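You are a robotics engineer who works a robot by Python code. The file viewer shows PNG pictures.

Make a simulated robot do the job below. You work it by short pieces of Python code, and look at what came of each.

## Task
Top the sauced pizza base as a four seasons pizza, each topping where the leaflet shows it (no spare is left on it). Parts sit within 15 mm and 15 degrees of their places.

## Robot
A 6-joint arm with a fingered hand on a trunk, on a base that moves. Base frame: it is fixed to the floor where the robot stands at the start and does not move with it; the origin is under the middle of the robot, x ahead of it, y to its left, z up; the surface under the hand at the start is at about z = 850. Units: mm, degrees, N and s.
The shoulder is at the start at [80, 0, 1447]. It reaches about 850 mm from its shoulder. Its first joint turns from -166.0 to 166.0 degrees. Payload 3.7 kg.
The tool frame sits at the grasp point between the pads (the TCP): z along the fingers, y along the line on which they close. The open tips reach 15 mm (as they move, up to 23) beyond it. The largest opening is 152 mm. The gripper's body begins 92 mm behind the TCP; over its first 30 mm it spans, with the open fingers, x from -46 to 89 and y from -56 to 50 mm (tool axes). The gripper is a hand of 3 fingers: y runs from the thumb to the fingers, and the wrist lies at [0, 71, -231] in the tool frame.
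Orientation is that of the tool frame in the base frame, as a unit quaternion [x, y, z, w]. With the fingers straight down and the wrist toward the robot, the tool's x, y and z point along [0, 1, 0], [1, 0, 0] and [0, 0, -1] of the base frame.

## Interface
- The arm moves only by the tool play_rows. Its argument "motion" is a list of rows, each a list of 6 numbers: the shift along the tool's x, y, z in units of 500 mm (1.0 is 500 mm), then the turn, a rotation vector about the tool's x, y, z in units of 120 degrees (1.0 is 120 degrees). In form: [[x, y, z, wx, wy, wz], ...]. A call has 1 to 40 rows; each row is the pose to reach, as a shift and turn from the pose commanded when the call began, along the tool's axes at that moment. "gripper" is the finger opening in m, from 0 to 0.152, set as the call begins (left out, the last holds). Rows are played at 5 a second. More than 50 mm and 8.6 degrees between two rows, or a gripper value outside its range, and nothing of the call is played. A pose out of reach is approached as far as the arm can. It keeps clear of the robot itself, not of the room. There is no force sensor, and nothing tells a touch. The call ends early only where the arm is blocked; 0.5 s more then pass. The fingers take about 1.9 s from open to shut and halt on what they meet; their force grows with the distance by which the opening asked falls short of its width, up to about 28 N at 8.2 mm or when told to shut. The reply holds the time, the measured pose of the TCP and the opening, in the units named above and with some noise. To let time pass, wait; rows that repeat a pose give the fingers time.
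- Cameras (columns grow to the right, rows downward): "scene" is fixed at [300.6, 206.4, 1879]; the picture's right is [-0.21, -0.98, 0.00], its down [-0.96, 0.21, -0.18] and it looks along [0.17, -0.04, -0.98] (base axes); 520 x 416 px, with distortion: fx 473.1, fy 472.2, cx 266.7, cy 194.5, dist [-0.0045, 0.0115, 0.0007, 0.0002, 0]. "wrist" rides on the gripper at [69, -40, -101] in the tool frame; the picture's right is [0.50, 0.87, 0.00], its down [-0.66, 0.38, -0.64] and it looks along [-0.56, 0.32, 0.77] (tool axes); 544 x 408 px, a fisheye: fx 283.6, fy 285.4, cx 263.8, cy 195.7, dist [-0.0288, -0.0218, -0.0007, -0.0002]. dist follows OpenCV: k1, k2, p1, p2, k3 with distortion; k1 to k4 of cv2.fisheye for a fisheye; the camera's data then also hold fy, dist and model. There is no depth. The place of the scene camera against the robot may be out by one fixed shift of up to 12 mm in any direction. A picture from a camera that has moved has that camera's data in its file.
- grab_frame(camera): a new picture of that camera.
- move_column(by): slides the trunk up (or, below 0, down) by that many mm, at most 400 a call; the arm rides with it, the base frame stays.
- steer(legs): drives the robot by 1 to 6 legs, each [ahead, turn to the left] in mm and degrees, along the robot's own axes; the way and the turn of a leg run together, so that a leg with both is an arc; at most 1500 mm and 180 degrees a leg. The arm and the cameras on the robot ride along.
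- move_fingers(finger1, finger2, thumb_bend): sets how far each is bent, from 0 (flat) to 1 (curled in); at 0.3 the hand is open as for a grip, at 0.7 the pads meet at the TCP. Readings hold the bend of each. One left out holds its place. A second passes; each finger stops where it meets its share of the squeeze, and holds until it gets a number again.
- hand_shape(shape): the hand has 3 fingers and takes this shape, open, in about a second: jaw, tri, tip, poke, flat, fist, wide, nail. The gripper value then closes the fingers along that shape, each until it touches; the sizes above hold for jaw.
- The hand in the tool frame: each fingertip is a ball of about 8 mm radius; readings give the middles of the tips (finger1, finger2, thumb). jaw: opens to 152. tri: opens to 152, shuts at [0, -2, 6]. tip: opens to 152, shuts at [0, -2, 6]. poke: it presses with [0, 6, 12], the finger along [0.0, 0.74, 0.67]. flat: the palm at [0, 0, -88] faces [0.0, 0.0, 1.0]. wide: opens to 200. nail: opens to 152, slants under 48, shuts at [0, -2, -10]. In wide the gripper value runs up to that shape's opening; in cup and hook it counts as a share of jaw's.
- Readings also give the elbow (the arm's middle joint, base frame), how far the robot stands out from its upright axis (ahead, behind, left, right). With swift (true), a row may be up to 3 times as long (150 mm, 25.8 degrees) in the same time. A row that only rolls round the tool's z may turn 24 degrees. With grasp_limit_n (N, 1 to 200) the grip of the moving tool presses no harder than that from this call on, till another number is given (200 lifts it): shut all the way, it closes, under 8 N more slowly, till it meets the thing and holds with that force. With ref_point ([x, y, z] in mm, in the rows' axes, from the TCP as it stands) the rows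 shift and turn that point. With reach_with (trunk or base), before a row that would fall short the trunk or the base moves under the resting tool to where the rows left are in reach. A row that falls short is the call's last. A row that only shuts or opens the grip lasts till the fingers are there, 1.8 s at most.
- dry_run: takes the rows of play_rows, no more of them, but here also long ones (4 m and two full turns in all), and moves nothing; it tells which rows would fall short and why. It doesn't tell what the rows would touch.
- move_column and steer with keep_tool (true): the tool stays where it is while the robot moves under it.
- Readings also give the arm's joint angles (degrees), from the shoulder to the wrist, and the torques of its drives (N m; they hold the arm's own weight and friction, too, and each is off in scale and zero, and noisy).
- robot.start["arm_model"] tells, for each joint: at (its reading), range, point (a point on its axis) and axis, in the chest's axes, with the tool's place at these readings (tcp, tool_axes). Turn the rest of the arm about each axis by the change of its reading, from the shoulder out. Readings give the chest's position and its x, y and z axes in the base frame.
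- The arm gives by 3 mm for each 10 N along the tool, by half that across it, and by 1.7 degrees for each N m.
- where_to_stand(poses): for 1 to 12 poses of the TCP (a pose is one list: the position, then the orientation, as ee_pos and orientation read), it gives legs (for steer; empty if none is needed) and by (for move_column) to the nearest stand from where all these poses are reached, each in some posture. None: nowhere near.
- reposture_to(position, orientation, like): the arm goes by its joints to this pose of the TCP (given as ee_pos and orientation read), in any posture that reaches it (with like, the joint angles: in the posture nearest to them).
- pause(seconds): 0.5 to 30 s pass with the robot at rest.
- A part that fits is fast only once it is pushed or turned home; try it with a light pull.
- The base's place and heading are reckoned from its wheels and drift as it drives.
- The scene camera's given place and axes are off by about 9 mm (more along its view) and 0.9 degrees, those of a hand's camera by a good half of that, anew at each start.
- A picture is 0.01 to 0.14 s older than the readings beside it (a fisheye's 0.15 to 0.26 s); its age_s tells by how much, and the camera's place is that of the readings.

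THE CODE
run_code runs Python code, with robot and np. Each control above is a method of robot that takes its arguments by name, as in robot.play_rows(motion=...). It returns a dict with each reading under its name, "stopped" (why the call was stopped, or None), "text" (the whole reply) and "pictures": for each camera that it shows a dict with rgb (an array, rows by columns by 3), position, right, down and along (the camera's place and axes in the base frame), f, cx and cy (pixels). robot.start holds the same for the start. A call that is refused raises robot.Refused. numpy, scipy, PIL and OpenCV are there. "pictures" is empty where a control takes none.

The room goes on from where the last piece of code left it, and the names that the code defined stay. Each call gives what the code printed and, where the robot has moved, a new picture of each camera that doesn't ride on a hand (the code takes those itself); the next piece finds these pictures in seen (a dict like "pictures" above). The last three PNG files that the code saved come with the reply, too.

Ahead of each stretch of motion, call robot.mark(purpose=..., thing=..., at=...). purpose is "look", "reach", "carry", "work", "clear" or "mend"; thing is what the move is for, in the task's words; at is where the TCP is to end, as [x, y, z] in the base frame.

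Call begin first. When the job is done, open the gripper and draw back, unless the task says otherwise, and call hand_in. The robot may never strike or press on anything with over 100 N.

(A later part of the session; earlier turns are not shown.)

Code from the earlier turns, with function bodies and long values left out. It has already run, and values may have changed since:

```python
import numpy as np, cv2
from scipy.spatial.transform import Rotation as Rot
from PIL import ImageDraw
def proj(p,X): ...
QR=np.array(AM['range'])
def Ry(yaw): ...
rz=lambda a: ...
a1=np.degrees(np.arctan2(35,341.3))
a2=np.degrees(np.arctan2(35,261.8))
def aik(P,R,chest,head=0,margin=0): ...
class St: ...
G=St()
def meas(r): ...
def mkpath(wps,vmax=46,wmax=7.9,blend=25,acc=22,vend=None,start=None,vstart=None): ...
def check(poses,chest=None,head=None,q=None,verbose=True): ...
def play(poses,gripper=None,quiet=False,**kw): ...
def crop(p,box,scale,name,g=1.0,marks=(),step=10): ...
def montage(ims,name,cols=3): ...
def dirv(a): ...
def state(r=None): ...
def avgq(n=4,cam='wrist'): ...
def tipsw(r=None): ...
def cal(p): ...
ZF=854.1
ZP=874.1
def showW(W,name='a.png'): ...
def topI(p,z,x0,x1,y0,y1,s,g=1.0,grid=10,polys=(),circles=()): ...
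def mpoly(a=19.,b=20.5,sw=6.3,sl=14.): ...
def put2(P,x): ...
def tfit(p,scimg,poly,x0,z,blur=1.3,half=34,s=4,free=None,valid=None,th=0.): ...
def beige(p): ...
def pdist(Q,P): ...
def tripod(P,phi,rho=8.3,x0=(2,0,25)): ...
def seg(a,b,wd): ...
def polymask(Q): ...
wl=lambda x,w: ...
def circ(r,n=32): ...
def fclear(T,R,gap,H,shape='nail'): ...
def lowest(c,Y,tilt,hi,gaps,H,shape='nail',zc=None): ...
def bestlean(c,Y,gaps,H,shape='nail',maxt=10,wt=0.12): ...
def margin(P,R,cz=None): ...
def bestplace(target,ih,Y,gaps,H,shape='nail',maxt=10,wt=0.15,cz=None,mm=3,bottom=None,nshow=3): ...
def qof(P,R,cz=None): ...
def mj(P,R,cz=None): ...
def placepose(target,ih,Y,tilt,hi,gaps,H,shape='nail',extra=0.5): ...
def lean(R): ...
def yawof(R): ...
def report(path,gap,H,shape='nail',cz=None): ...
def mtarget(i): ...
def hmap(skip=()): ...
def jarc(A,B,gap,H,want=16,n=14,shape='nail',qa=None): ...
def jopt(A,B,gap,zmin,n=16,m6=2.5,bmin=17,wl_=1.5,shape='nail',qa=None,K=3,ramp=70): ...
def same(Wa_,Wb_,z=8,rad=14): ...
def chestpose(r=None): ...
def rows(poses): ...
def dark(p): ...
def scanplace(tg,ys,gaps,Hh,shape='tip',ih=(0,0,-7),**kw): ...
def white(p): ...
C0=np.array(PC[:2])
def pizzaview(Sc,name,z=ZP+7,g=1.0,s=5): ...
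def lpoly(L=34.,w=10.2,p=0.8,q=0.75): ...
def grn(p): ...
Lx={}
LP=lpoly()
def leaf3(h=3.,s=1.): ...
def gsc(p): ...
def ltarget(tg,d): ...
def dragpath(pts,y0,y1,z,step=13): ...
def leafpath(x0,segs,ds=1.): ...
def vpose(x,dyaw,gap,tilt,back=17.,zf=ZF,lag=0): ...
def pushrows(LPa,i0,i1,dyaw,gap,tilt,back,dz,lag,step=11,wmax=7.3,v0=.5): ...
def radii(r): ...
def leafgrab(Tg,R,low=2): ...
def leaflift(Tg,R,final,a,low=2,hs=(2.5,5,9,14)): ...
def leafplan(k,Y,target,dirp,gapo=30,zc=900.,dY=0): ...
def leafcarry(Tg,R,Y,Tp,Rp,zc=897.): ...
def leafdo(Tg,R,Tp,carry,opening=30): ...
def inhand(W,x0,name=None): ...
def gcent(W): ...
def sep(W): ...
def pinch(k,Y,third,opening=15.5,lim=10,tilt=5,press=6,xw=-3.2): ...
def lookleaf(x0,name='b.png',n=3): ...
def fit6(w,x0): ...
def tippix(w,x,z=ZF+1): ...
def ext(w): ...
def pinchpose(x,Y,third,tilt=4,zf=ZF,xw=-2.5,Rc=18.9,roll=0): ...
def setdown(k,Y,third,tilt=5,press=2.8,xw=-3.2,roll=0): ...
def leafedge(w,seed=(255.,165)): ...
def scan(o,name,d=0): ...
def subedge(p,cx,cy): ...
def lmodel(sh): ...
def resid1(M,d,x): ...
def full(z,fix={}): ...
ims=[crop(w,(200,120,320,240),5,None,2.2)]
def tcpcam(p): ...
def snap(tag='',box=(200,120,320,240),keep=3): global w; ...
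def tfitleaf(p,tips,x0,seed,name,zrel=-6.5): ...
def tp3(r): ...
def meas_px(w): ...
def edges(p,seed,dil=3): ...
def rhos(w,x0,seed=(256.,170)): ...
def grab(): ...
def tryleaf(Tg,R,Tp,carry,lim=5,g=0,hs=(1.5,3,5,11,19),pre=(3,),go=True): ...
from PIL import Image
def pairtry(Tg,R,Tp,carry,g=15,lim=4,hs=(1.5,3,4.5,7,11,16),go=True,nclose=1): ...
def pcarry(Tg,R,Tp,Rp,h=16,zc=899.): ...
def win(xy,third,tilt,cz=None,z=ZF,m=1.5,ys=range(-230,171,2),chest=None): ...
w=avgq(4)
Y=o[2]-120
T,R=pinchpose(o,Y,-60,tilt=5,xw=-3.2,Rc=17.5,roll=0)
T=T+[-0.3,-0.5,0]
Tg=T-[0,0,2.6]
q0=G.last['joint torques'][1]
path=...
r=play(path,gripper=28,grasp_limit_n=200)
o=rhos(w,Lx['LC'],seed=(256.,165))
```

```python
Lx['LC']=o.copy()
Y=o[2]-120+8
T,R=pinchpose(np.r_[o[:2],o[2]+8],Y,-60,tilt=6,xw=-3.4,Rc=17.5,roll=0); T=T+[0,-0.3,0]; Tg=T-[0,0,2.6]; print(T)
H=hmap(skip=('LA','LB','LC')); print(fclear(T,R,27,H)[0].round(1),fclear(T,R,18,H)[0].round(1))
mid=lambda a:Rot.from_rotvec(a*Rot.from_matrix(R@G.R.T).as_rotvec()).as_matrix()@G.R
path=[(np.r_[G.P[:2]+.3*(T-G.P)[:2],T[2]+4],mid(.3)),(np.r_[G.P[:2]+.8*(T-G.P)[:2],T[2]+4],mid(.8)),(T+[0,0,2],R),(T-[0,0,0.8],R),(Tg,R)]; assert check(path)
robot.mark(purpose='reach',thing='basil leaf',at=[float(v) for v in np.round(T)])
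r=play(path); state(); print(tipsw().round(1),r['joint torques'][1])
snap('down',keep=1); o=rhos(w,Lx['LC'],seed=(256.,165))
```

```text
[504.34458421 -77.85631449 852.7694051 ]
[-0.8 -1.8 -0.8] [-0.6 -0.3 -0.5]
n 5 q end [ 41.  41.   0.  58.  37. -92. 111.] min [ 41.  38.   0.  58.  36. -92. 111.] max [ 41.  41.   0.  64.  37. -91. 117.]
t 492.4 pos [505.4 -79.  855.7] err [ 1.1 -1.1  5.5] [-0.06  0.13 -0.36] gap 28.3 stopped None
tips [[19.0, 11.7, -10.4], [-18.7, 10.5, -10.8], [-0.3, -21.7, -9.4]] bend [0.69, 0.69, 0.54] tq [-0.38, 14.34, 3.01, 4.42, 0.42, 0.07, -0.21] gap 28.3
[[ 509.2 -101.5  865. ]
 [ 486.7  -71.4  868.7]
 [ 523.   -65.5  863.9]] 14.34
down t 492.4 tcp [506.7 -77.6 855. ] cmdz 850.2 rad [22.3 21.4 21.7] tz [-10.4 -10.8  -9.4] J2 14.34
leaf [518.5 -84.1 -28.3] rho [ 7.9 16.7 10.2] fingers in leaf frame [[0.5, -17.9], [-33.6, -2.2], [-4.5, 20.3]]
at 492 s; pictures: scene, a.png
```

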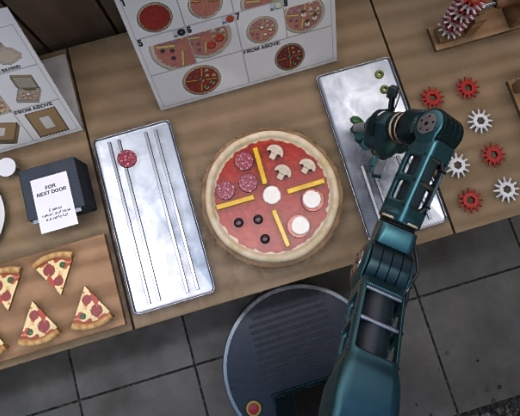

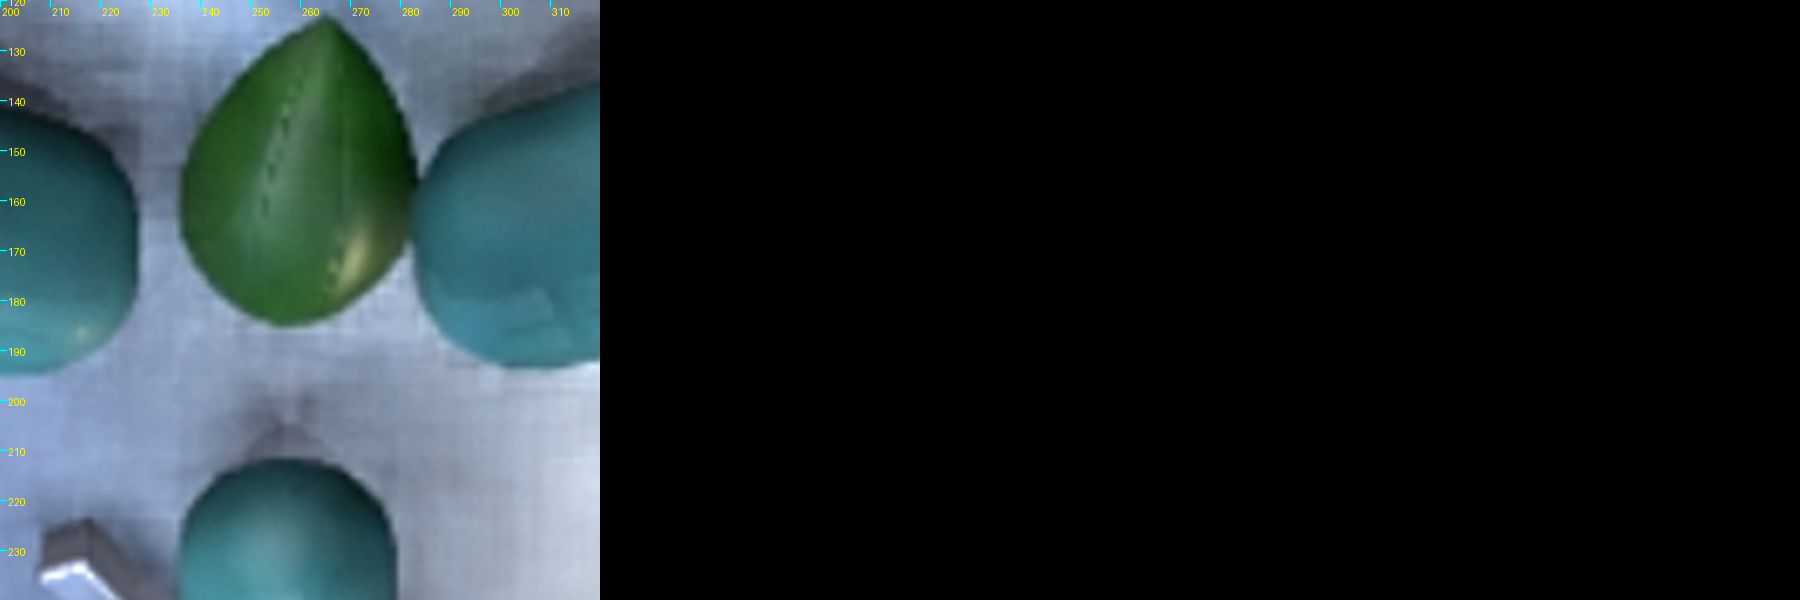

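```python
Lx['LC']=np.array([517.5,-83.2,-28.5])
for phi in (-60,-90,-120,-75,-45):
    x,C_,N_,mu,c_=tripod(LP,phi,rho=5,x0=(1,0,18)); print(phi,x.round(1),C_.round(1).tolist(),round(mu,2))
print(win((588,-57),60,0),win((578,-22),60,0),win((578,-22),60,5))
def cagepose(x,phi,z=852.5,rho=5):
    c=tripod(LP,phi,rho=rho,x0=(1,0,18))[0]; p=x[:2]+(rz(x[2])@np.r_[c[:2],0])[:2]
    return np.r_[p,z],Ry(x[2]+phi)
T,R=cagepose(np.array(Lx['LA'],float),-60); print(T,Lx['LA'])
path=mkpath([(G.P+[0,0,18],G.R),(T+[0,0,16],R),(T+[0,0,10],R)],blend=10,vend=10); assert check(path)
robot.mark(purpose='reach',thing='basil leaf',at=[float(v) for v in np.round(T)])
r=play(path,gripper=33)
snap('over',keep=1,box=(195,110,325,240)); o=rhos(w,Lx['LA'],seed=(256.,165))
```

```text
-60 [ 4.5  0.  17.5] [[17.0, 0.0], [-3.6, -10.2], [-3.6, 10.2]] 0.14
-90 [-1.7 -1.7 16.9] [[10.2, -5.9], [-13.2, -6.2], [-1.8, 10.1]] 0.1
-120 [ 1.  0. 18.] [[6.4, -8.0], [-17.0, 0.0], [6.4, 8.0]] 0.78
-75 [ 1.8 -1.5 17.3] [[15.1, -2.3], [-8.4, -9.1], [-2.7, 10.2]] 0.22
-45 [ 1.8  1.5 17.3] [[15.1, 2.3], [-2.7, -10.2], [-8.4, 9.1]] 0.22
[[-230, -212], [-196, -142], [82, 148], [164, 170]] [[-230, -210], [-192, -124], [68, 150], [168, 170]] [[-230, -210], [-192, -108], [80, 150], [168, 170]]
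[585.7824839  -61.04654487 852.5       ] [ 587.95392025  -57.07149793 -118.64631694]
n 8 q end [ 32.  41.   0.  60.  19. -66. 150.] min [ 32.  40.   0.  60.  19. -94. 113.] max [ 41.  41.   0.  64.  37. -66. 150.]
t 494.5 pos [585.6 -59.7 864.2] err [-0.2  1.3  1.7] [ 0.   -0.16 -0.22] gap 32.5 stopped None
over t 494.5 tcp [586.  -60.1 864. ] cmdz 862.5 rad [24.9 25.5 24.6] tz [ -9.9  -9.3 -10.1] J2 18.26
leaf [ 588.6  -59.1 -119.3] rho [10.2 14.9 10.5] fingers in leaf frame [[27.1, -1.8], [-9.8, -24.2], [-10.0, 19.6]]
at 494 s; pictures: scene, a.png
```

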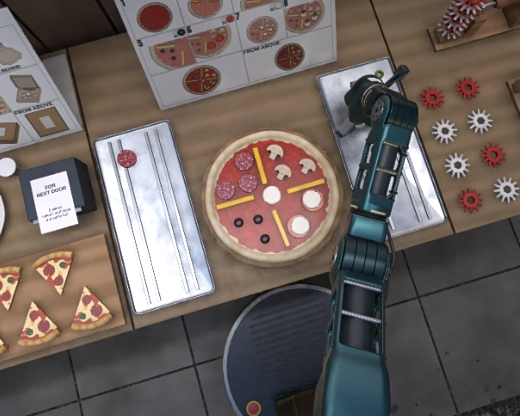

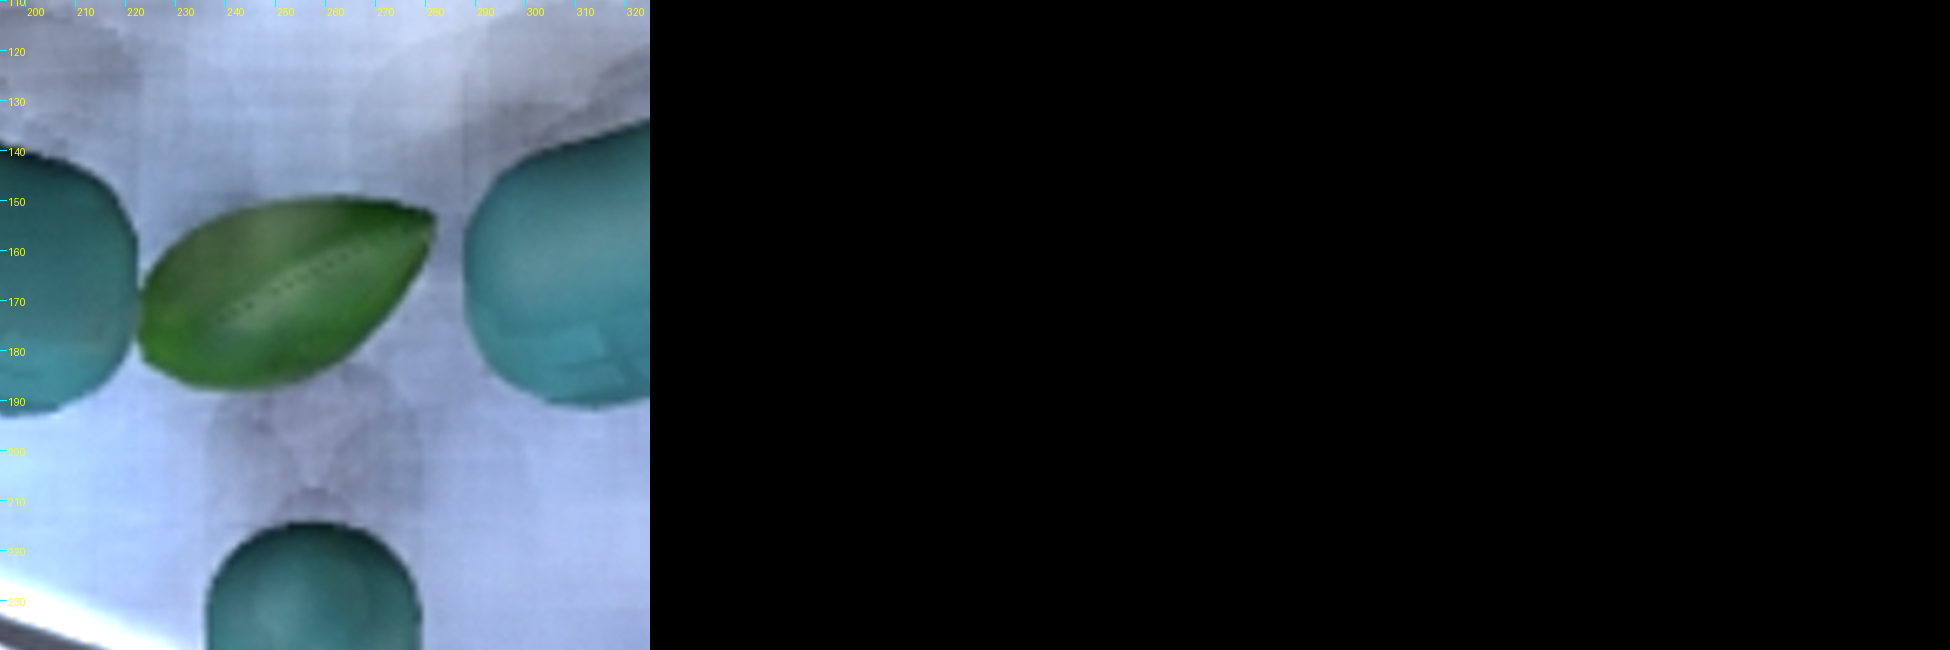

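```python
Lx['LA']=o.copy(); wA=w
def rimprof(W,xs,z,y0=-20,y1=20):
    pw=cal(W); ys=np.arange(y0,y1,.2); out=[]
    for x in xs:
        X=np.c_[np.full(len(ys),x)-0.09*ys,ys+0.091*(x-530),np.full(len(ys),z)]; uv=proj(pw,X).astype(np.float32)
        out.append(cv2.remap(W['rgb'].astype(np.float32),uv[:,0][None],uv[:,1][None],cv2.INTER_LINEAR)[0])
    return ys,np.array(out)
Image.fromarray(np.clip(w['rgb']*1.5,0,255).astype(np.uint8)).resize((1088,816),Image.LANCZOS).save('b.png')
xs=np.arange(500,700,.5)
tiles=[]
for z in (ZF,ZF+5):
    ys,o_=rimprof(wA,xs,z); im=Image.fromarray(np.clip(o_.transpose(1,0,2)[::-1]*1.5,0,255).astype(np.uint8)).resize((1600,400))
    D=ImageDraw.Draw(im)
    for y in range(-20,20,5): D.line([(0,400-(y+20)*10),(20,400-(y+20)*10)],fill='red'); D.text((22,392-(y+20)*10),str(y),fill='red')
    for x in range(500,700,20): D.text(((x-500)*8,0),str(x),fill='red')
    tiles.append(im)
montage(tiles,'a.png',1); print(cal(wA)['position'])
```

```text
[ 622.66686657 -127.10331739  966.29335069]
at 494 s; pictures: b.png, a.png
```

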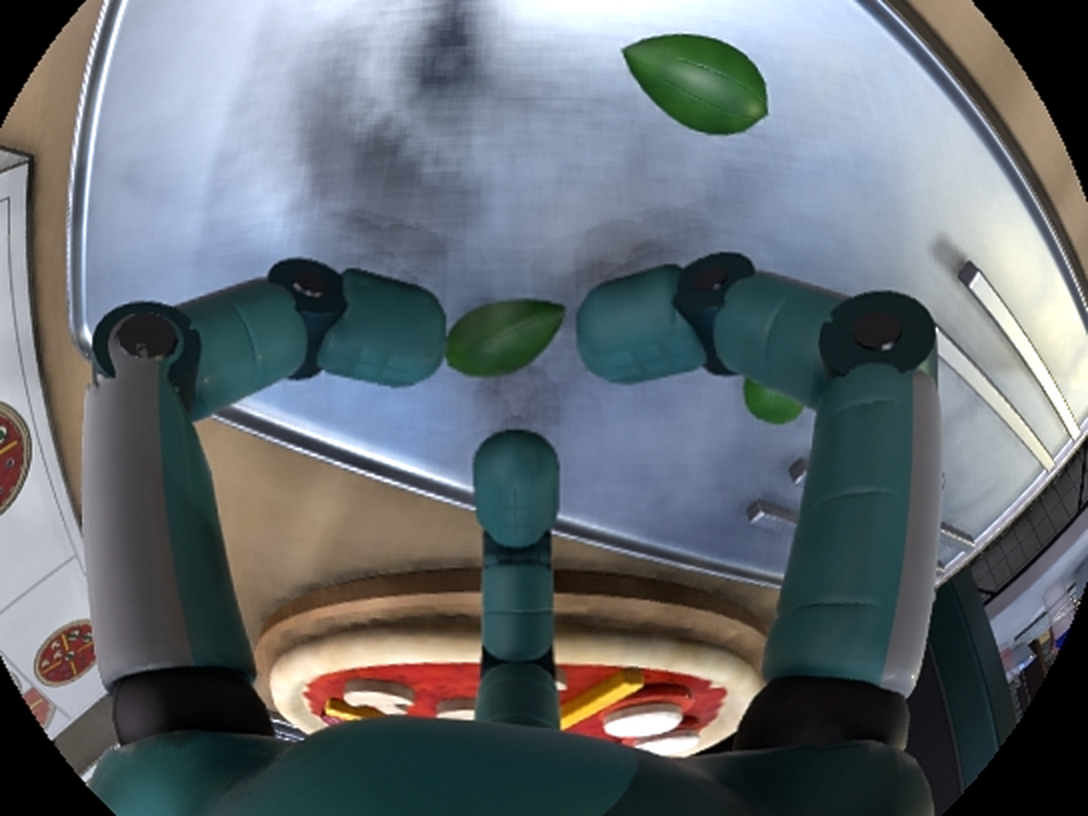

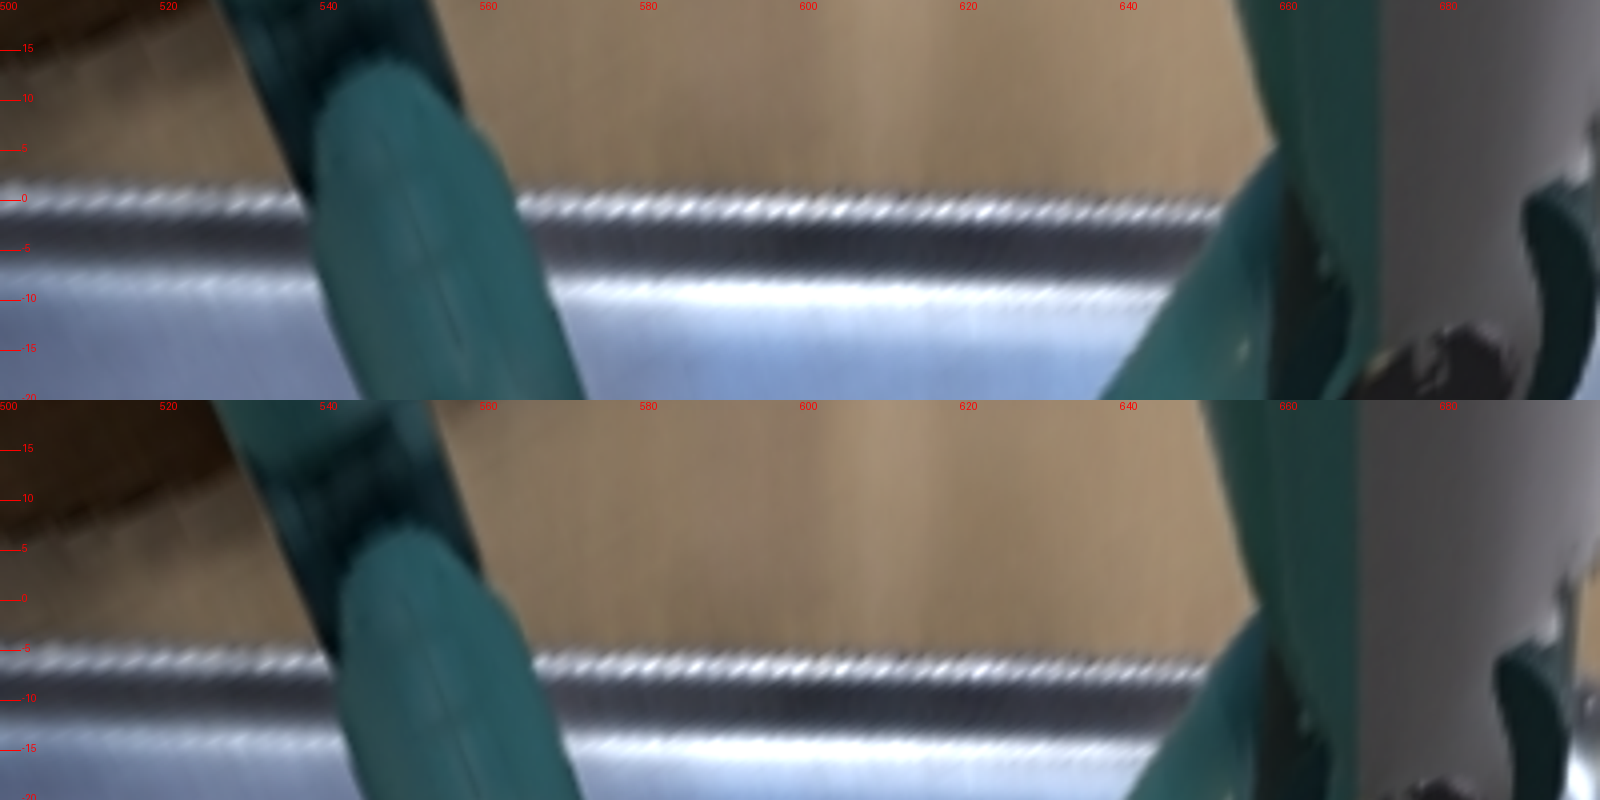

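```python
T,R=cagepose(Lx['LA'],-30); T=T+[0,-0.8,0]; Y=Lx['LA'][2]-30
xe=np.array([558.,-44,-85.5]); Te,Re=cagepose(xe,-30); Ye=-113.
print(T,Te,win(T[:2],60,0),win(Te[:2],60,0))
p1=mkpath([(T+[0,0,5],R)],vend=14)+[(T+[0,0,1],R),(T-[0,0,2],R)]; assert check(p1)
P0=G.P.copy(); G.P=T.copy(); p2=dragpath([Te[:2]],Y,Ye,850.5); G.P=P0; print(check(p1+p2))
```

```text
[590.9315413  -59.23128262 852.5       ] [559.58905974 -42.19307562 852.5       ] [[-230, -212], [-196, -146], [84, 148], [164, 170]] [[-230, -212], [-194, -120], [58, 148], [166, 170]]
n 8 q end [ 34.  49.   0.  41.  36. -71. 114.] min [ 32.  41.   0.  41.  21. -73. 114.] max [ 34.  49.   0.  59.  36. -66. 147.]
n 14 q end [ 35.  52.   0.  35.  40. -92.  83.] min [ 32.  41.   0.  35.  21. -92.  83.] max [ 35.  52.   0.  59.  40. -66. 147.]
True
at 494 s; pictures: none, as the robot has not moved
```

```python
xe=np.array([548.,-45,-85.5]); Te,Re=cagepose(xe,-30); Ye=-114.
robot.mark(purpose='reach',thing='basil leaf',at=[float(v) for v in np.round(T)])
r=play(p1,quiet=True); f0=grab()
r=play([(G.P,G.R)],gripper=17,grasp_limit_n=1,quiet=True); print(radii(r).round(1)); f1_=grab()
p2=dragpath([Te[:2]],Y,Ye,850.5); assert check(p2)
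robot.mark(purpose='work',thing='basil leaf',at=[float(v) for v in np.round(Te)])
r=play(p2); ims.append(crop(f0,(200,120,320,240),5,None,2.2)); ims.append(crop(f1_,(200,120,320,240),5,None,2.2))
snap('slid'); o=rhos(w,xe,seed=(256.,178))
```

```text
[17.  18.6 19.3]
n 6 q end [ 36.  48.   0.  42.  40. -95.  85.] min [ 35.  48.   0.  42.  37. -95.  85.] max [ 36.  49.   0.  42.  40. -73. 111.]
t 499.1 pos [551.6 -42.7 852.5] err [2.  0.5 2. ] [-0.22  0.05 -0.24] gap 19.0 stopped None
slid t 499.1 tcp [550.9 -42.8 853. ] cmdz 850.5 rad [17.  17.8 17.8] tz [-9.7 -9.9 -9.5] J2 16.43
leaf [ 549.1  -45.8 -116.4] rho [6.2 6.  4.4] fingers in leaf frame [[4.6, 15.2], [6.0, -14.6], [-21.4, -0.4]]
at 499 s; pictures: scene, a.png
```

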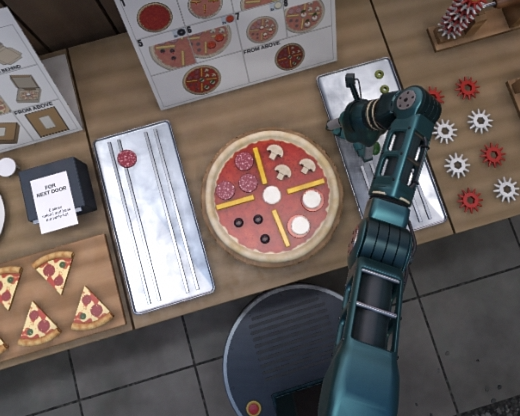

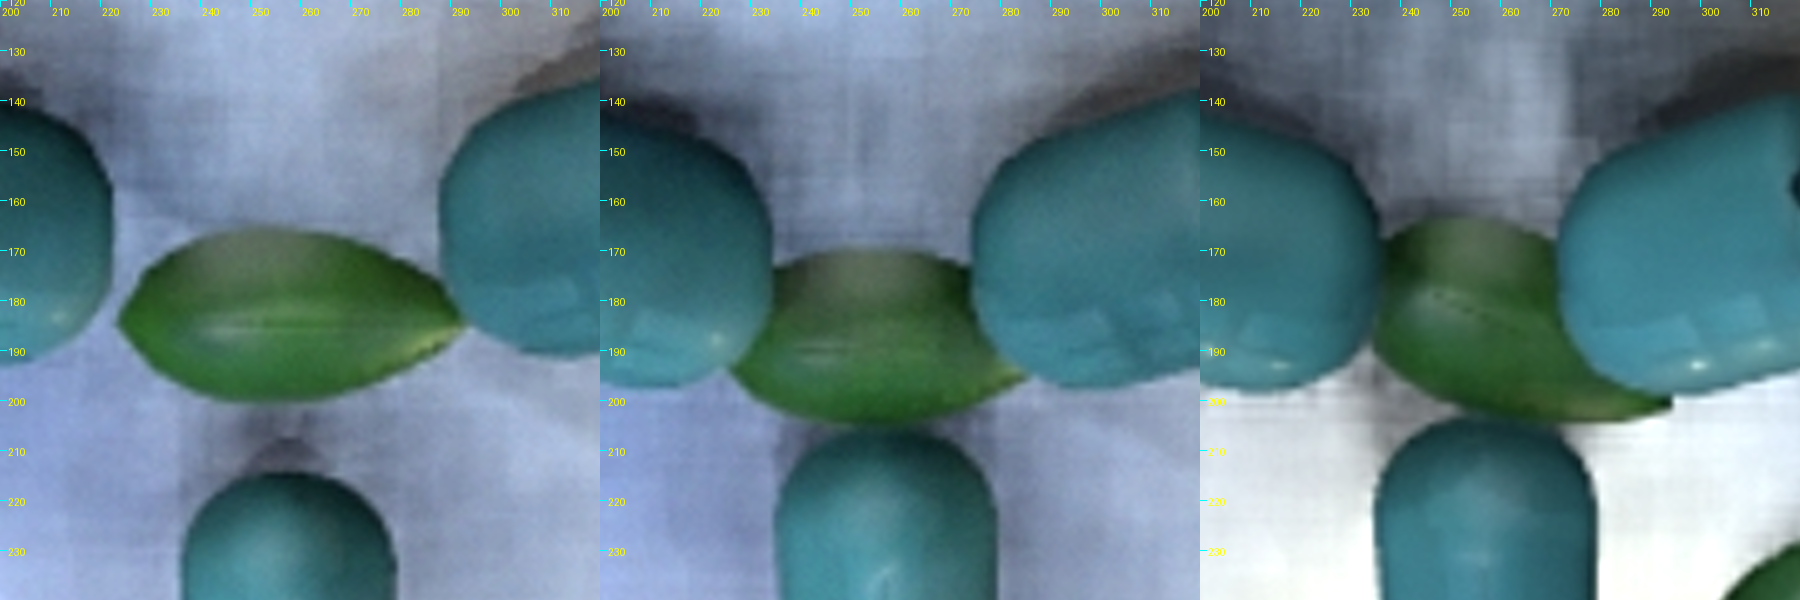

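```python
Lx['LA']=o.copy(); Y=yawof(G.R); print(Y,G.P)
def rockpose(P,Y,a,third=180,Rc=17.5,lift=0):
    """hand at P, upright at yaw Y; turn it about the floor line through the other two nails"""
    piv=P-0.5*Rc*dirv(Y+third)+[0,0,2.0]; Q=Rot.from_rotvec(np.radians(a)*dirv(Y+third-90)).as_matrix()
    return piv+Q@(P-piv)+[0,0,lift],Q@Ry(Y)
for a in (0,5,10,15,20):
    p_,r_=rockpose(G.P,Y,a); print(a,p_.round(1),[mj(p_,r_,cz) for cz in (None,1280,1250,1220)])
```

```text
-114.0 [549.58905974 -43.19307562 850.5       ]
0 [549.6 -43.2 850.5] ['J6  20 b29', 'J6  14 b37', 'J6  10 b43', 'J6   6 b47']
5 [549.6 -43.1 851.3] ['J6  20 b25', 'J6  14 b35', 'J6  10 b41', 'J6   6 b45']
10 [549.7 -43.  852. ] ['J6  21 b19', 'J6  15 b31', 'J6  10 b37', 'J6   7 b42']
15 [549.7 -43.  852.8] ['   far   ', 'J6  15 b25', 'J6  11 b33', 'J6   7 b39']
20 [549.7 -43.1 853.6] ['   far   ', 'J6  16 b17', 'J6  11 b28', 'J6   8 b35']
at 499 s; pictures: none, as the robot has not moved
```

```python
robot.mark(purpose='reach',thing='basil leaf',at=[float(v) for v in np.round(G.P)])
r=robot.move_column(by=-60.,keep_tool=True); G.last=r; print(r['time'],r['stopped'],r['ee_pos'],r['chest position'],r['joint angles'],r['joint torques'],(meas(r)[0]-G.P).round(1))
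snap('low'); o=rhos(w,Lx['LA'],seed=(256.,178))
```

```text
500.4 None [550.6, -42.6, 852.2] [-23.4, 158.8, 1253.8] [35.7, 48.0, 0.0, 56.6, 41.3, -105.0, 94.8] [0.01, 18.17, 3.12, 5.56, 0.53, -0.35, 0.02] [1.  0.6 1.7]
low t 500.4 tcp [550.5 -42.  853.7] cmdz 850.5 rad [17.  17.8 17.8] tz [-9.7 -9.9 -9.5] J2 18.17
leaf [ 547.8  -45.5 -115.4] rho [6.4 5.3 5.2] fingers in leaf frame [[4.1, 15.7], [4.9, -14.2], [-22.2, 0.5]]
at 500 s; pictures: scene, a.png
```

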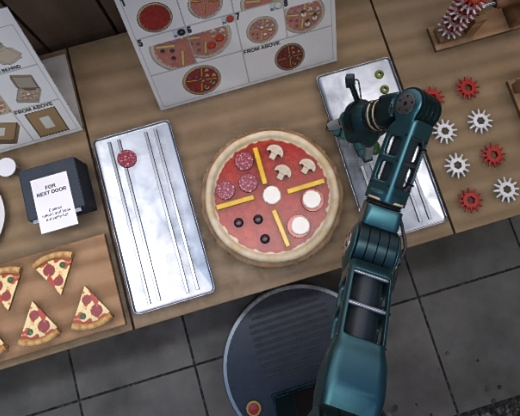

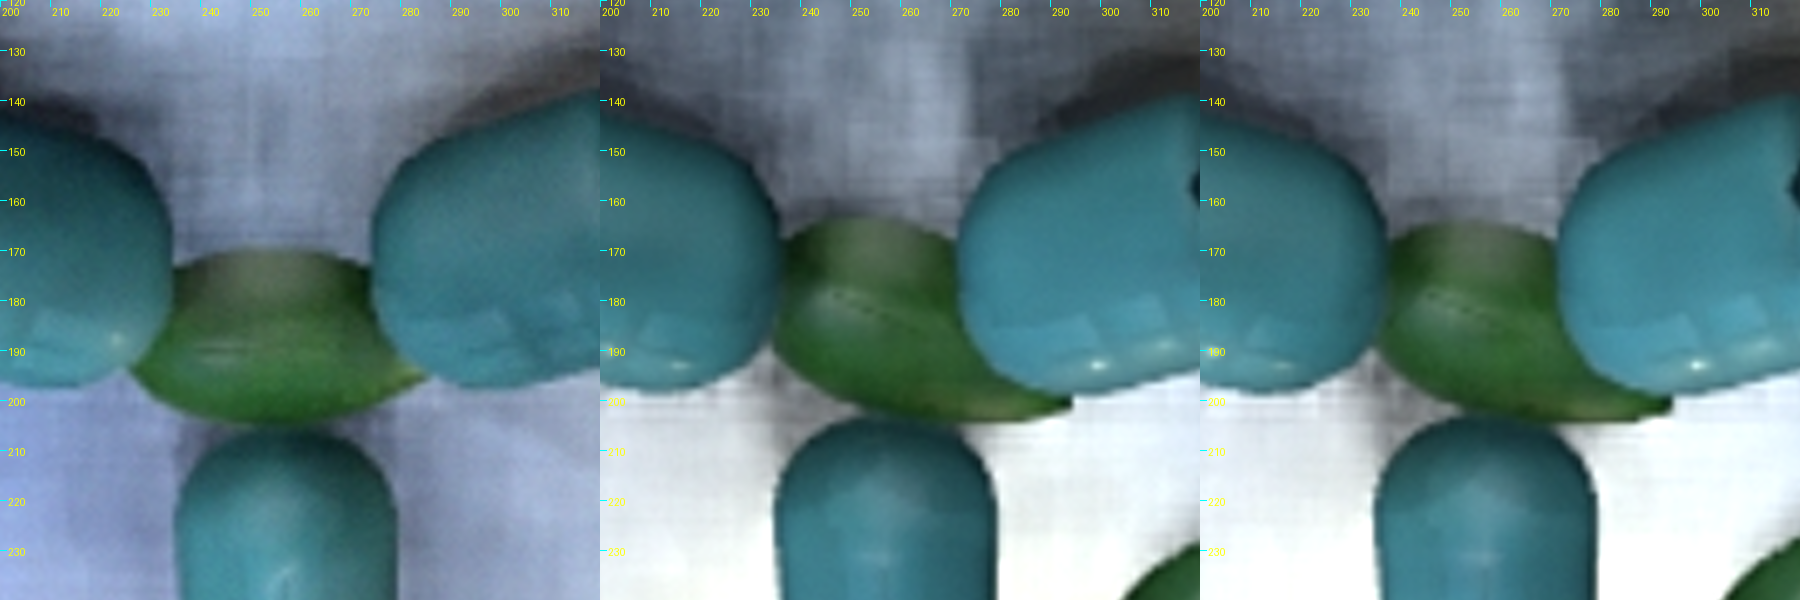

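```python
w=avgq(10)
montage([crop(w,(270,185,305,215),20,None,1.5,step=5),crop(f0,(270,170,305,200),20,None,2.2,step=5),crop(f0,(215,168,250,198),20,None,2.2,step=5),crop(wA,(262,140,297,170),20,None,2.2,step=5)],'a.png',2)
Image.fromarray(np.clip(w['rgb']*1.3,0,255).astype(np.uint8)).resize((1088,816),Image.LANCZOS).save('b.png')
```

```text
at 500 s; pictures: a.png, b.png
```

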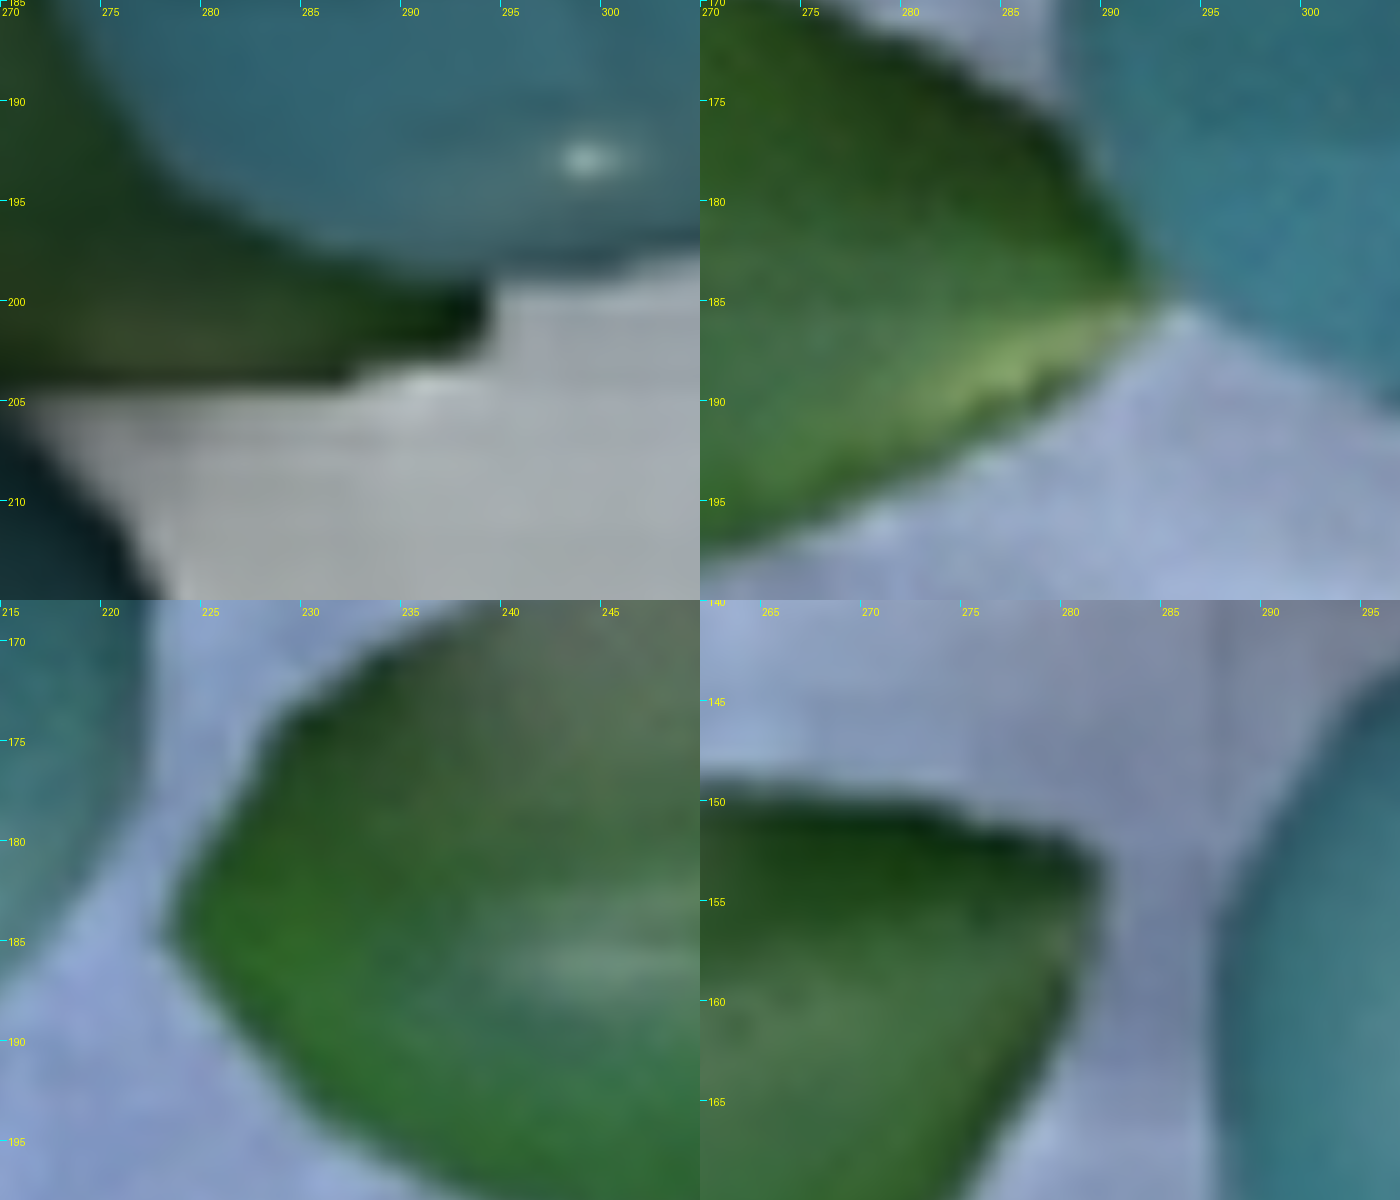

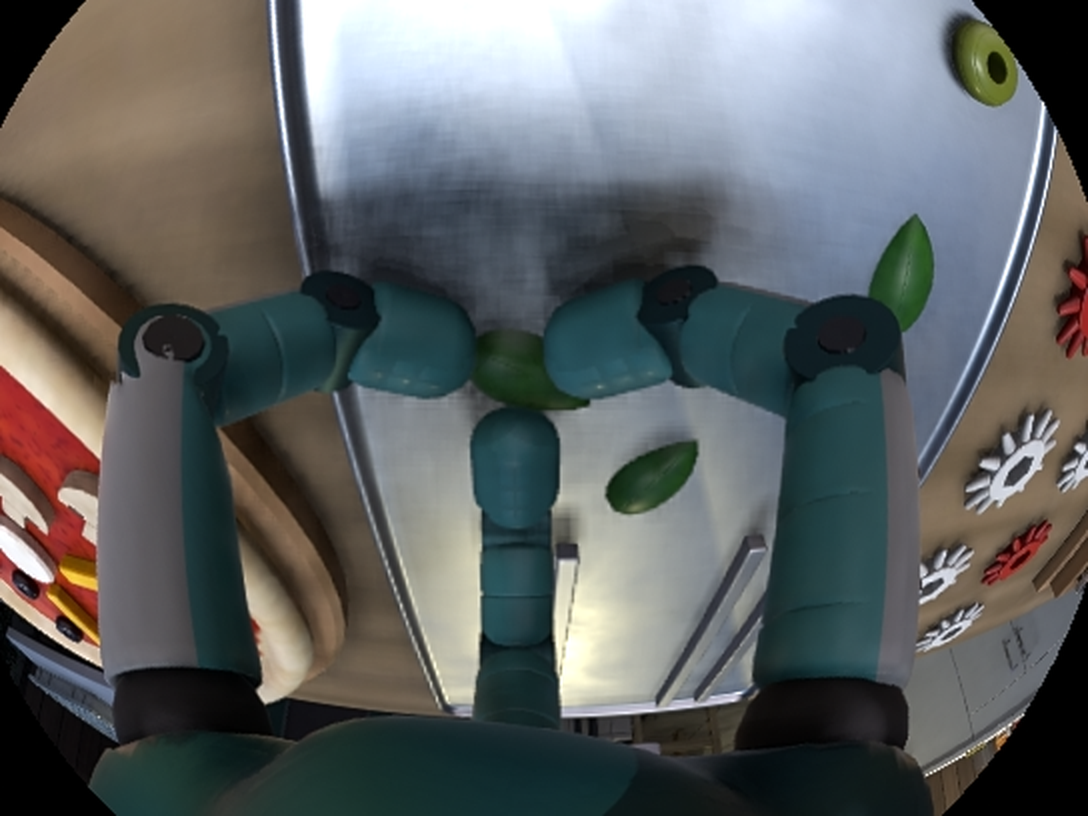

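```python
Lx['LA']=np.array([548.4,-45.6,-115.9])
T,R=cagepose(Lx['LA'],-30); T=T+[-0.8,-0.7,0]; Y=Lx['LA'][2]-30; Y0=yawof(G.R); P0=G.P.copy()
path=[(P0+[0,0,3],G.R),(P0+[0,0,6],G.R)]+[(np.r_[P0[:2]+a*(T-P0)[:2],858.],Ry(Y0+a*(Y-Y0))) for a in (.12,.36,.62,.86,1)]; assert check(path)
robot.mark(purpose='reach',thing='basil leaf',at=[float(v) for v in np.round(T)])
r=play(path,gripper=47,grasp_limit_n=200); state(); snap('open',box=(170,100,340,270))
b=np.array(r['bend'])
r=robot.move_fingers(finger1=float(b[0]+0.05),finger2=float(b[1]+0.05),thumb_bend=float(b[2]+0.05)); G.last=r; state(); snap('curl',box=(170,100,340,270),keep=2)
```

```text
n 7 q end [ 35.  40.   0.  73.  35. -93. 124.] min [  35.   40.    0.   57.   35. -106.   95.] max [ 36.  48.   0.  73.  42. -93. 124.]
t 502.4 pos [551.1 -44.8 858.2] err [1.2 0.7 0.2] [ 0.15 -0.21 -0.15] gap 48.3 stopped None
tips [[28.0, 16.2, -10.0], [-27.0, 16.9, -10.4], [-0.7, -31.7, -10.2]] bend [0.62, 0.62, 0.48] tq [0.18, 16.92, 3.07, 5.95, 0.65, -0.18, -0.03] gap 48.3
open t 502.4 tcp [550.9 -43.9 860.6] cmdz 858.0 rad [32.3 31.9 31.7] tz [-10.  -10.4 -10.2] J2 16.92
tips [[7.3, 4.8, -1.3], [-6.9, 4.3, -2.1], [-0.2, -29.8, -2.3]] bend [0.72, 0.73, 0.53] tq [-0.56, 12.4, 2.56, 3.38, 0.49, -0.12, 0.01] gap 20.5
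curl t 503.8 tcp [550.4 -47.1 866.2] cmdz 858.0 rad [ 8.7  8.1 29.8] tz [-1.3 -2.1 -2.3] J2 12.4
at 504 s; pictures: scene
```

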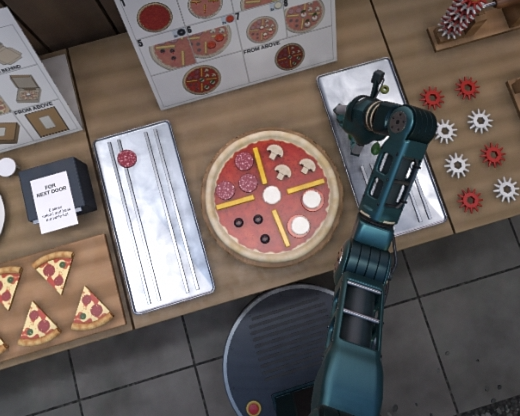

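```python
w=avgq(4); crop(w,(150,80,370,290),5,'c.png',2.2); print(G.last['text']); print(tipsw().round(1))
```

```text
time: 503.8
ee_pos: [550.1, -45.9, 864.3]
orientation: [0.883, -0.47, 0.002, -0.001]
finger_gap: 20.5
shape: fingers
bend: [0.72, 0.73, 0.53]
fingertips: [[7.3, 4.8, -1.3], [-6.9, 4.3, -2.1], [-0.2, -29.8, -2.3]]
joint angles: [35.4, 41.0, 0.0, 73.0, 35.4, -92.9, 124.6]
joint torques: [-0.56, 12.4, 2.56, 3.38, 0.49, -0.12, 0.01]
elbow: [271.5, 41.3, 1019.5]
trunk travel left (down, up): [-613.0, 227.0]
robot x, y, heading: [-25.9, 162.0, 5.4]
stands out: [648.0, 268.0, 304.0, 350.0]
chest position: [-24.3, 160.0, 1254.7]
chest axes: [[0.9957, 0.0926, 0.0015], [-0.0926, 0.9957, -0.0004], [-0.0016, 0.0003, 1.0]]
[[550.2 -54.6 865.6]
 [542.7 -42.6 866.4]
 [574.7 -29.1 866.7]]
at 504 s; pictures: c.png
```

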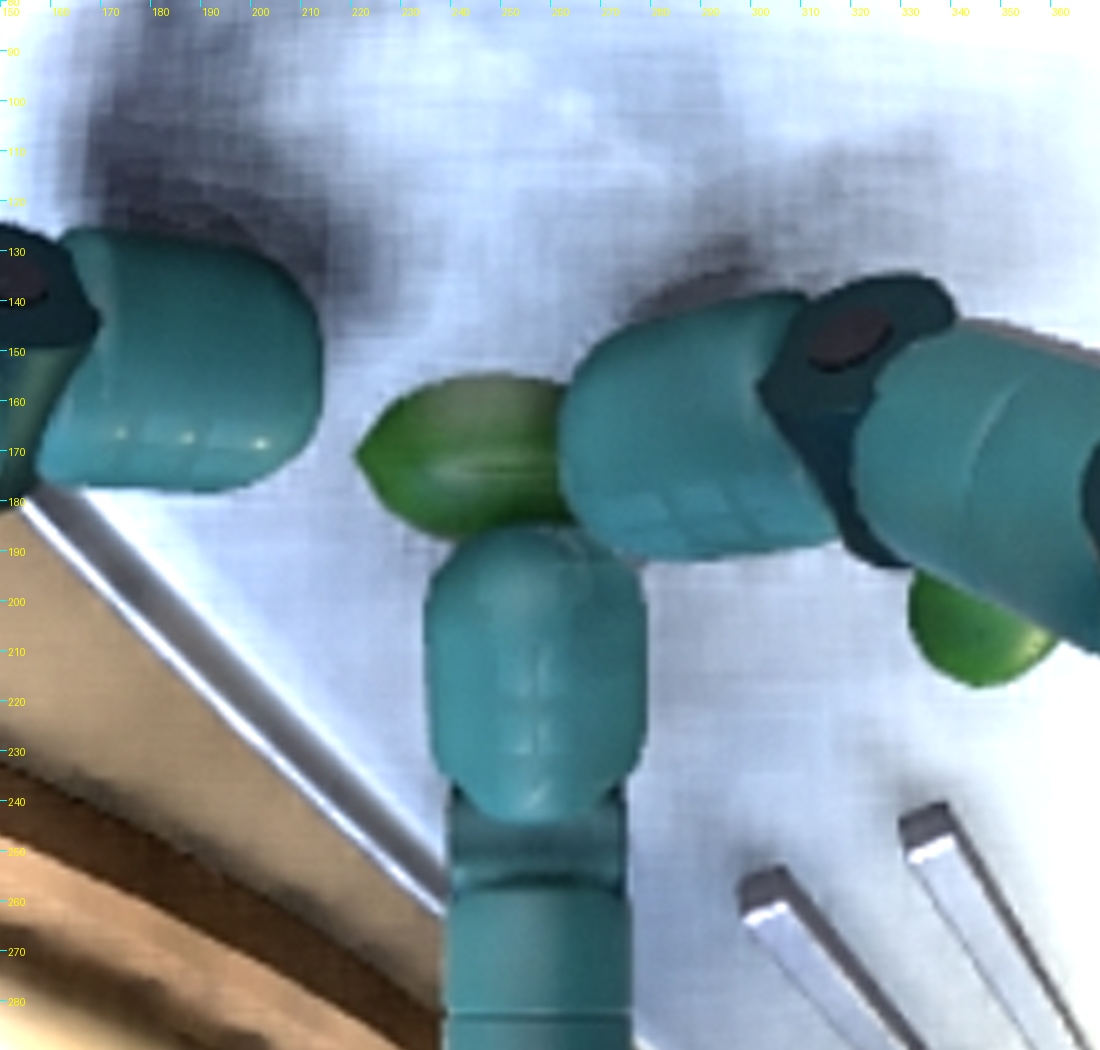

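```python
robot.mark(purpose='mend',thing='basil leaf',at=[float(v) for v in np.round(G.P+[0,0,18])])
r=play([(G.P+[0,0,10],G.R),(G.P+[0,0,18],G.R)]); r=play([(G.P,G.R)],gripper=34); state(); print(r['shape'])
for x in (512,525,540):
    for tilt in (-8,0,8,16):
        row=[]
        for cz in (1255,1285,1315,1345,1375):
            T_,R_=pinchpose(np.array([x,-32+0.08*(x-530),-85.6]),-85.6,180,tilt=tilt); row.append(mj(T_,R_,cz))
        print(x,tilt,row)
snap('up',box=(170,100,340,270),keep=1); crop(w,(170,100,340,270),5,'c.png',2.2)
```

```text
t 504.8 pos [551.  -44.7 875.6] err [ 1.1  0.8 -0.4] [ 0.1  -0.05 -0.31] gap 33.7 stopped None
t 505.7 pos [550.8 -44.9 875.8] err [ 0.9  0.6 -0.2] [ 0.1  -0.05 -0.31] gap 33.1 stopped None
tips [[22.6, 13.0, -10.3], [-22.2, 13.4, -9.8], [-0.4, -25.6, -9.0]] bend [0.67, 0.67, 0.53] tq [-0.15, 16.84, 3.32, 5.85, 0.6, -0.08, 0.01] gap 33.1
nail
512 -8 ['J6  -9 b56', 'J6  -5 b52', 'J6   0 b47', 'J6   6 b40', 'J6  13 b31']
512 0 ['J6  -9 b49', 'J6  -5 b44', 'J6   0 b37', 'J6   6 b29', 'J6  15 b14']
512 8 ['J6  -9 b38', 'J6  -4 b32', 'J6   2 b22', '   far   ', '   far   ']
512 16 ['J6  -7 b23', '   far   ', '   far   ', '   far   ', '   far   ']
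525 -8 ['J6  -7 b52', 'J6  -2 b47', 'J6   3 b41', 'J6   9 b34', 'J6  17 b23']
525 0 ['J6  -7 b43', 'J6  -2 b38', 'J6   3 b31', 'J6  11 b19', '   far   ']
525 8 ['J6  -6 b32', 'J6  -1 b24', '   far   ', '   far   ', '   far   ']
525 16 ['   far   ', '   far   ', '   far   ', '   far   ', '   far   ']
540 -8 ['J6  -4 b46', 'J6   1 b41', 'J6   6 b34', 'J6  13 b25', '   far   ']
540 0 ['J6  -4 b37', 'J6   1 b30', 'J6   8 b20', '   far   ', '   far   ']
540 8 ['J6  -2 b22', '   far   ', '   far   ', '   far   ', '   far   ']
540 16 ['   far   ', '   far   ', '   far   ', '   far   ', '   far   ']
up t 505.7 tcp [550.4 -45.7 876.3] cmdz 876.0 rad [26.1 25.9 25.6] tz [-10.3  -9.8  -9. ] J2 16.84
at 506 s; pictures: scene, c.png
```

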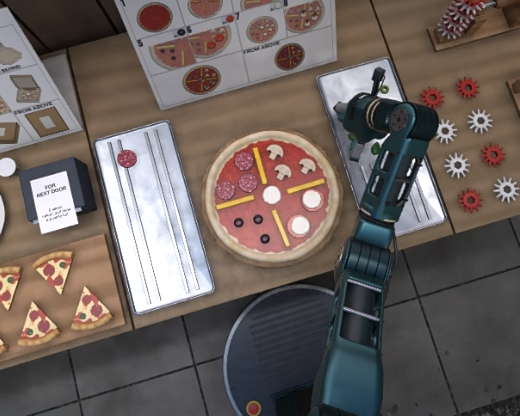

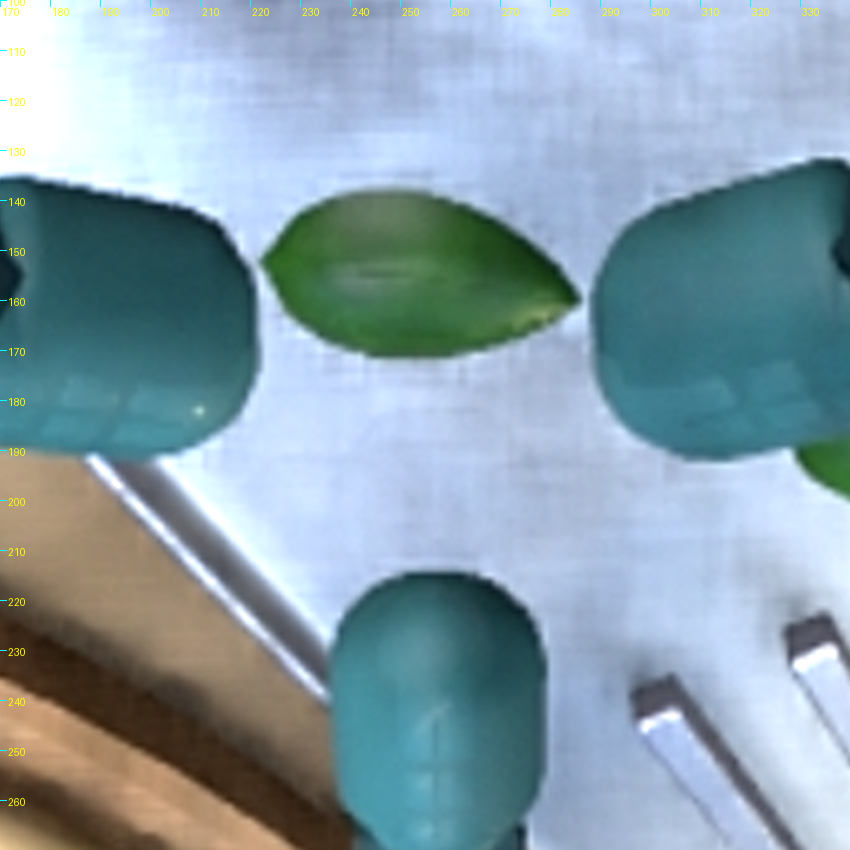

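```python
o=rhos(w,np.array([548,-46,-122.]),seed=(252.,155)); Lx['LA']=o.copy()
Y=o[2]-60; R=Ry(Y); T=np.r_[o[:2]+6*dirv(o[2])[:2],879.]
path=mkpath([(T,R)]); assert check(path)
robot.mark(purpose='reach',thing='basil leaf',at=[float(v) for v in np.round(T-[0,0,10])])
r=play(path)
r=robot.move_fingers(finger1=0.665,finger2=0.61,thumb_bend=0.61); G.last=r; state(); print(radii(r).round(1),r['time'])
ims=[]; snap('jaw',box=(180,90,330,240),keep=1); o=rhos(w,Lx['LA'],seed=(250.,150))
```

```text
leaf [ 550.6  -44.1 -124.7] rho [15.8 15.6  9.3] fingers in leaf frame [[21.7, 17.3], [5.9, -24.7], [-22.6, 9.8]]
n 7 q end [ 32.  36.   0.  86.  14. -85. 162.] min [ 32.  36.   0.  76.  14. -94. 128.] max [ 35.  41.   0.  86.  34. -85. 162.]
t 507.6 pos [547.3 -50.5 880.3] err [ 0.1 -1.5  1.3] [ 0.08  0.08 -0.26] gap 33.6 stopped None
tips [[7.0, 4.4, 0.4], [-18.2, 11.0, 2.2], [0.2, -17.2, -0.5]] bend [0.72, 0.65, 0.62] tq [-0.38, 16.39, 3.0, 5.69, 0.24, 0.26, 0.06] gap 8.3
[ 8.3 21.3 17.2] 508.9
jaw t 508.9 tcp [548.4 -49.1 879.9] cmdz 879.0 rad [ 8.3 21.3 17.2] tz [ 0.4  2.2 -0.5] J2 16.39
leaf [ 548.3  -44.4 -133.4] rho [-0.7  6.5  7.1] fingers in leaf frame [[11.6, 4.3], [-3.9, -16.6], [-7.2, 16.9]]
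at 509 s; pictures: scene
```

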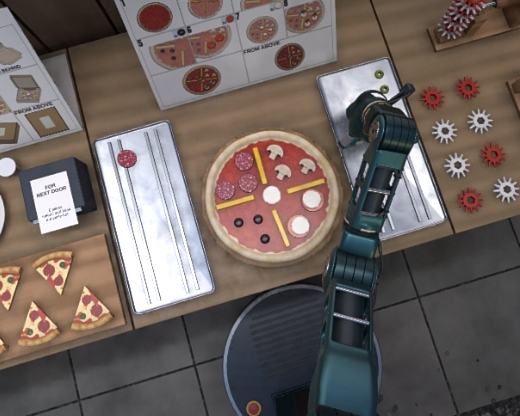

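```python
def snap(tag='',box=(200,120,320,240),keep=3,g=2.2):
    global w
    w=avgq(4); P_,R_=tcpcam(w); print(tag,'t',G.last['time'],'tcp',P_.round(1),'cmdz %.1f'%G.P[2],'rad',radii(G.last).round(1),'tz',np.array(G.last['fingertips'])[:,2],'J2',G.last['joint torques'][1])
    ims.append(crop(w,box,5,None,g).resize((600,600))); k=ims[-keep:]; montage(k,'a.png',len(k))
w=avgq(4); crop(w,(140,60,380,280),4.5,'c.png',2.0); print(Lx['LA'])
```

```text
[ 550.56963747  -44.08764545 -124.68335626]
at 509 s; pictures: c.png
```

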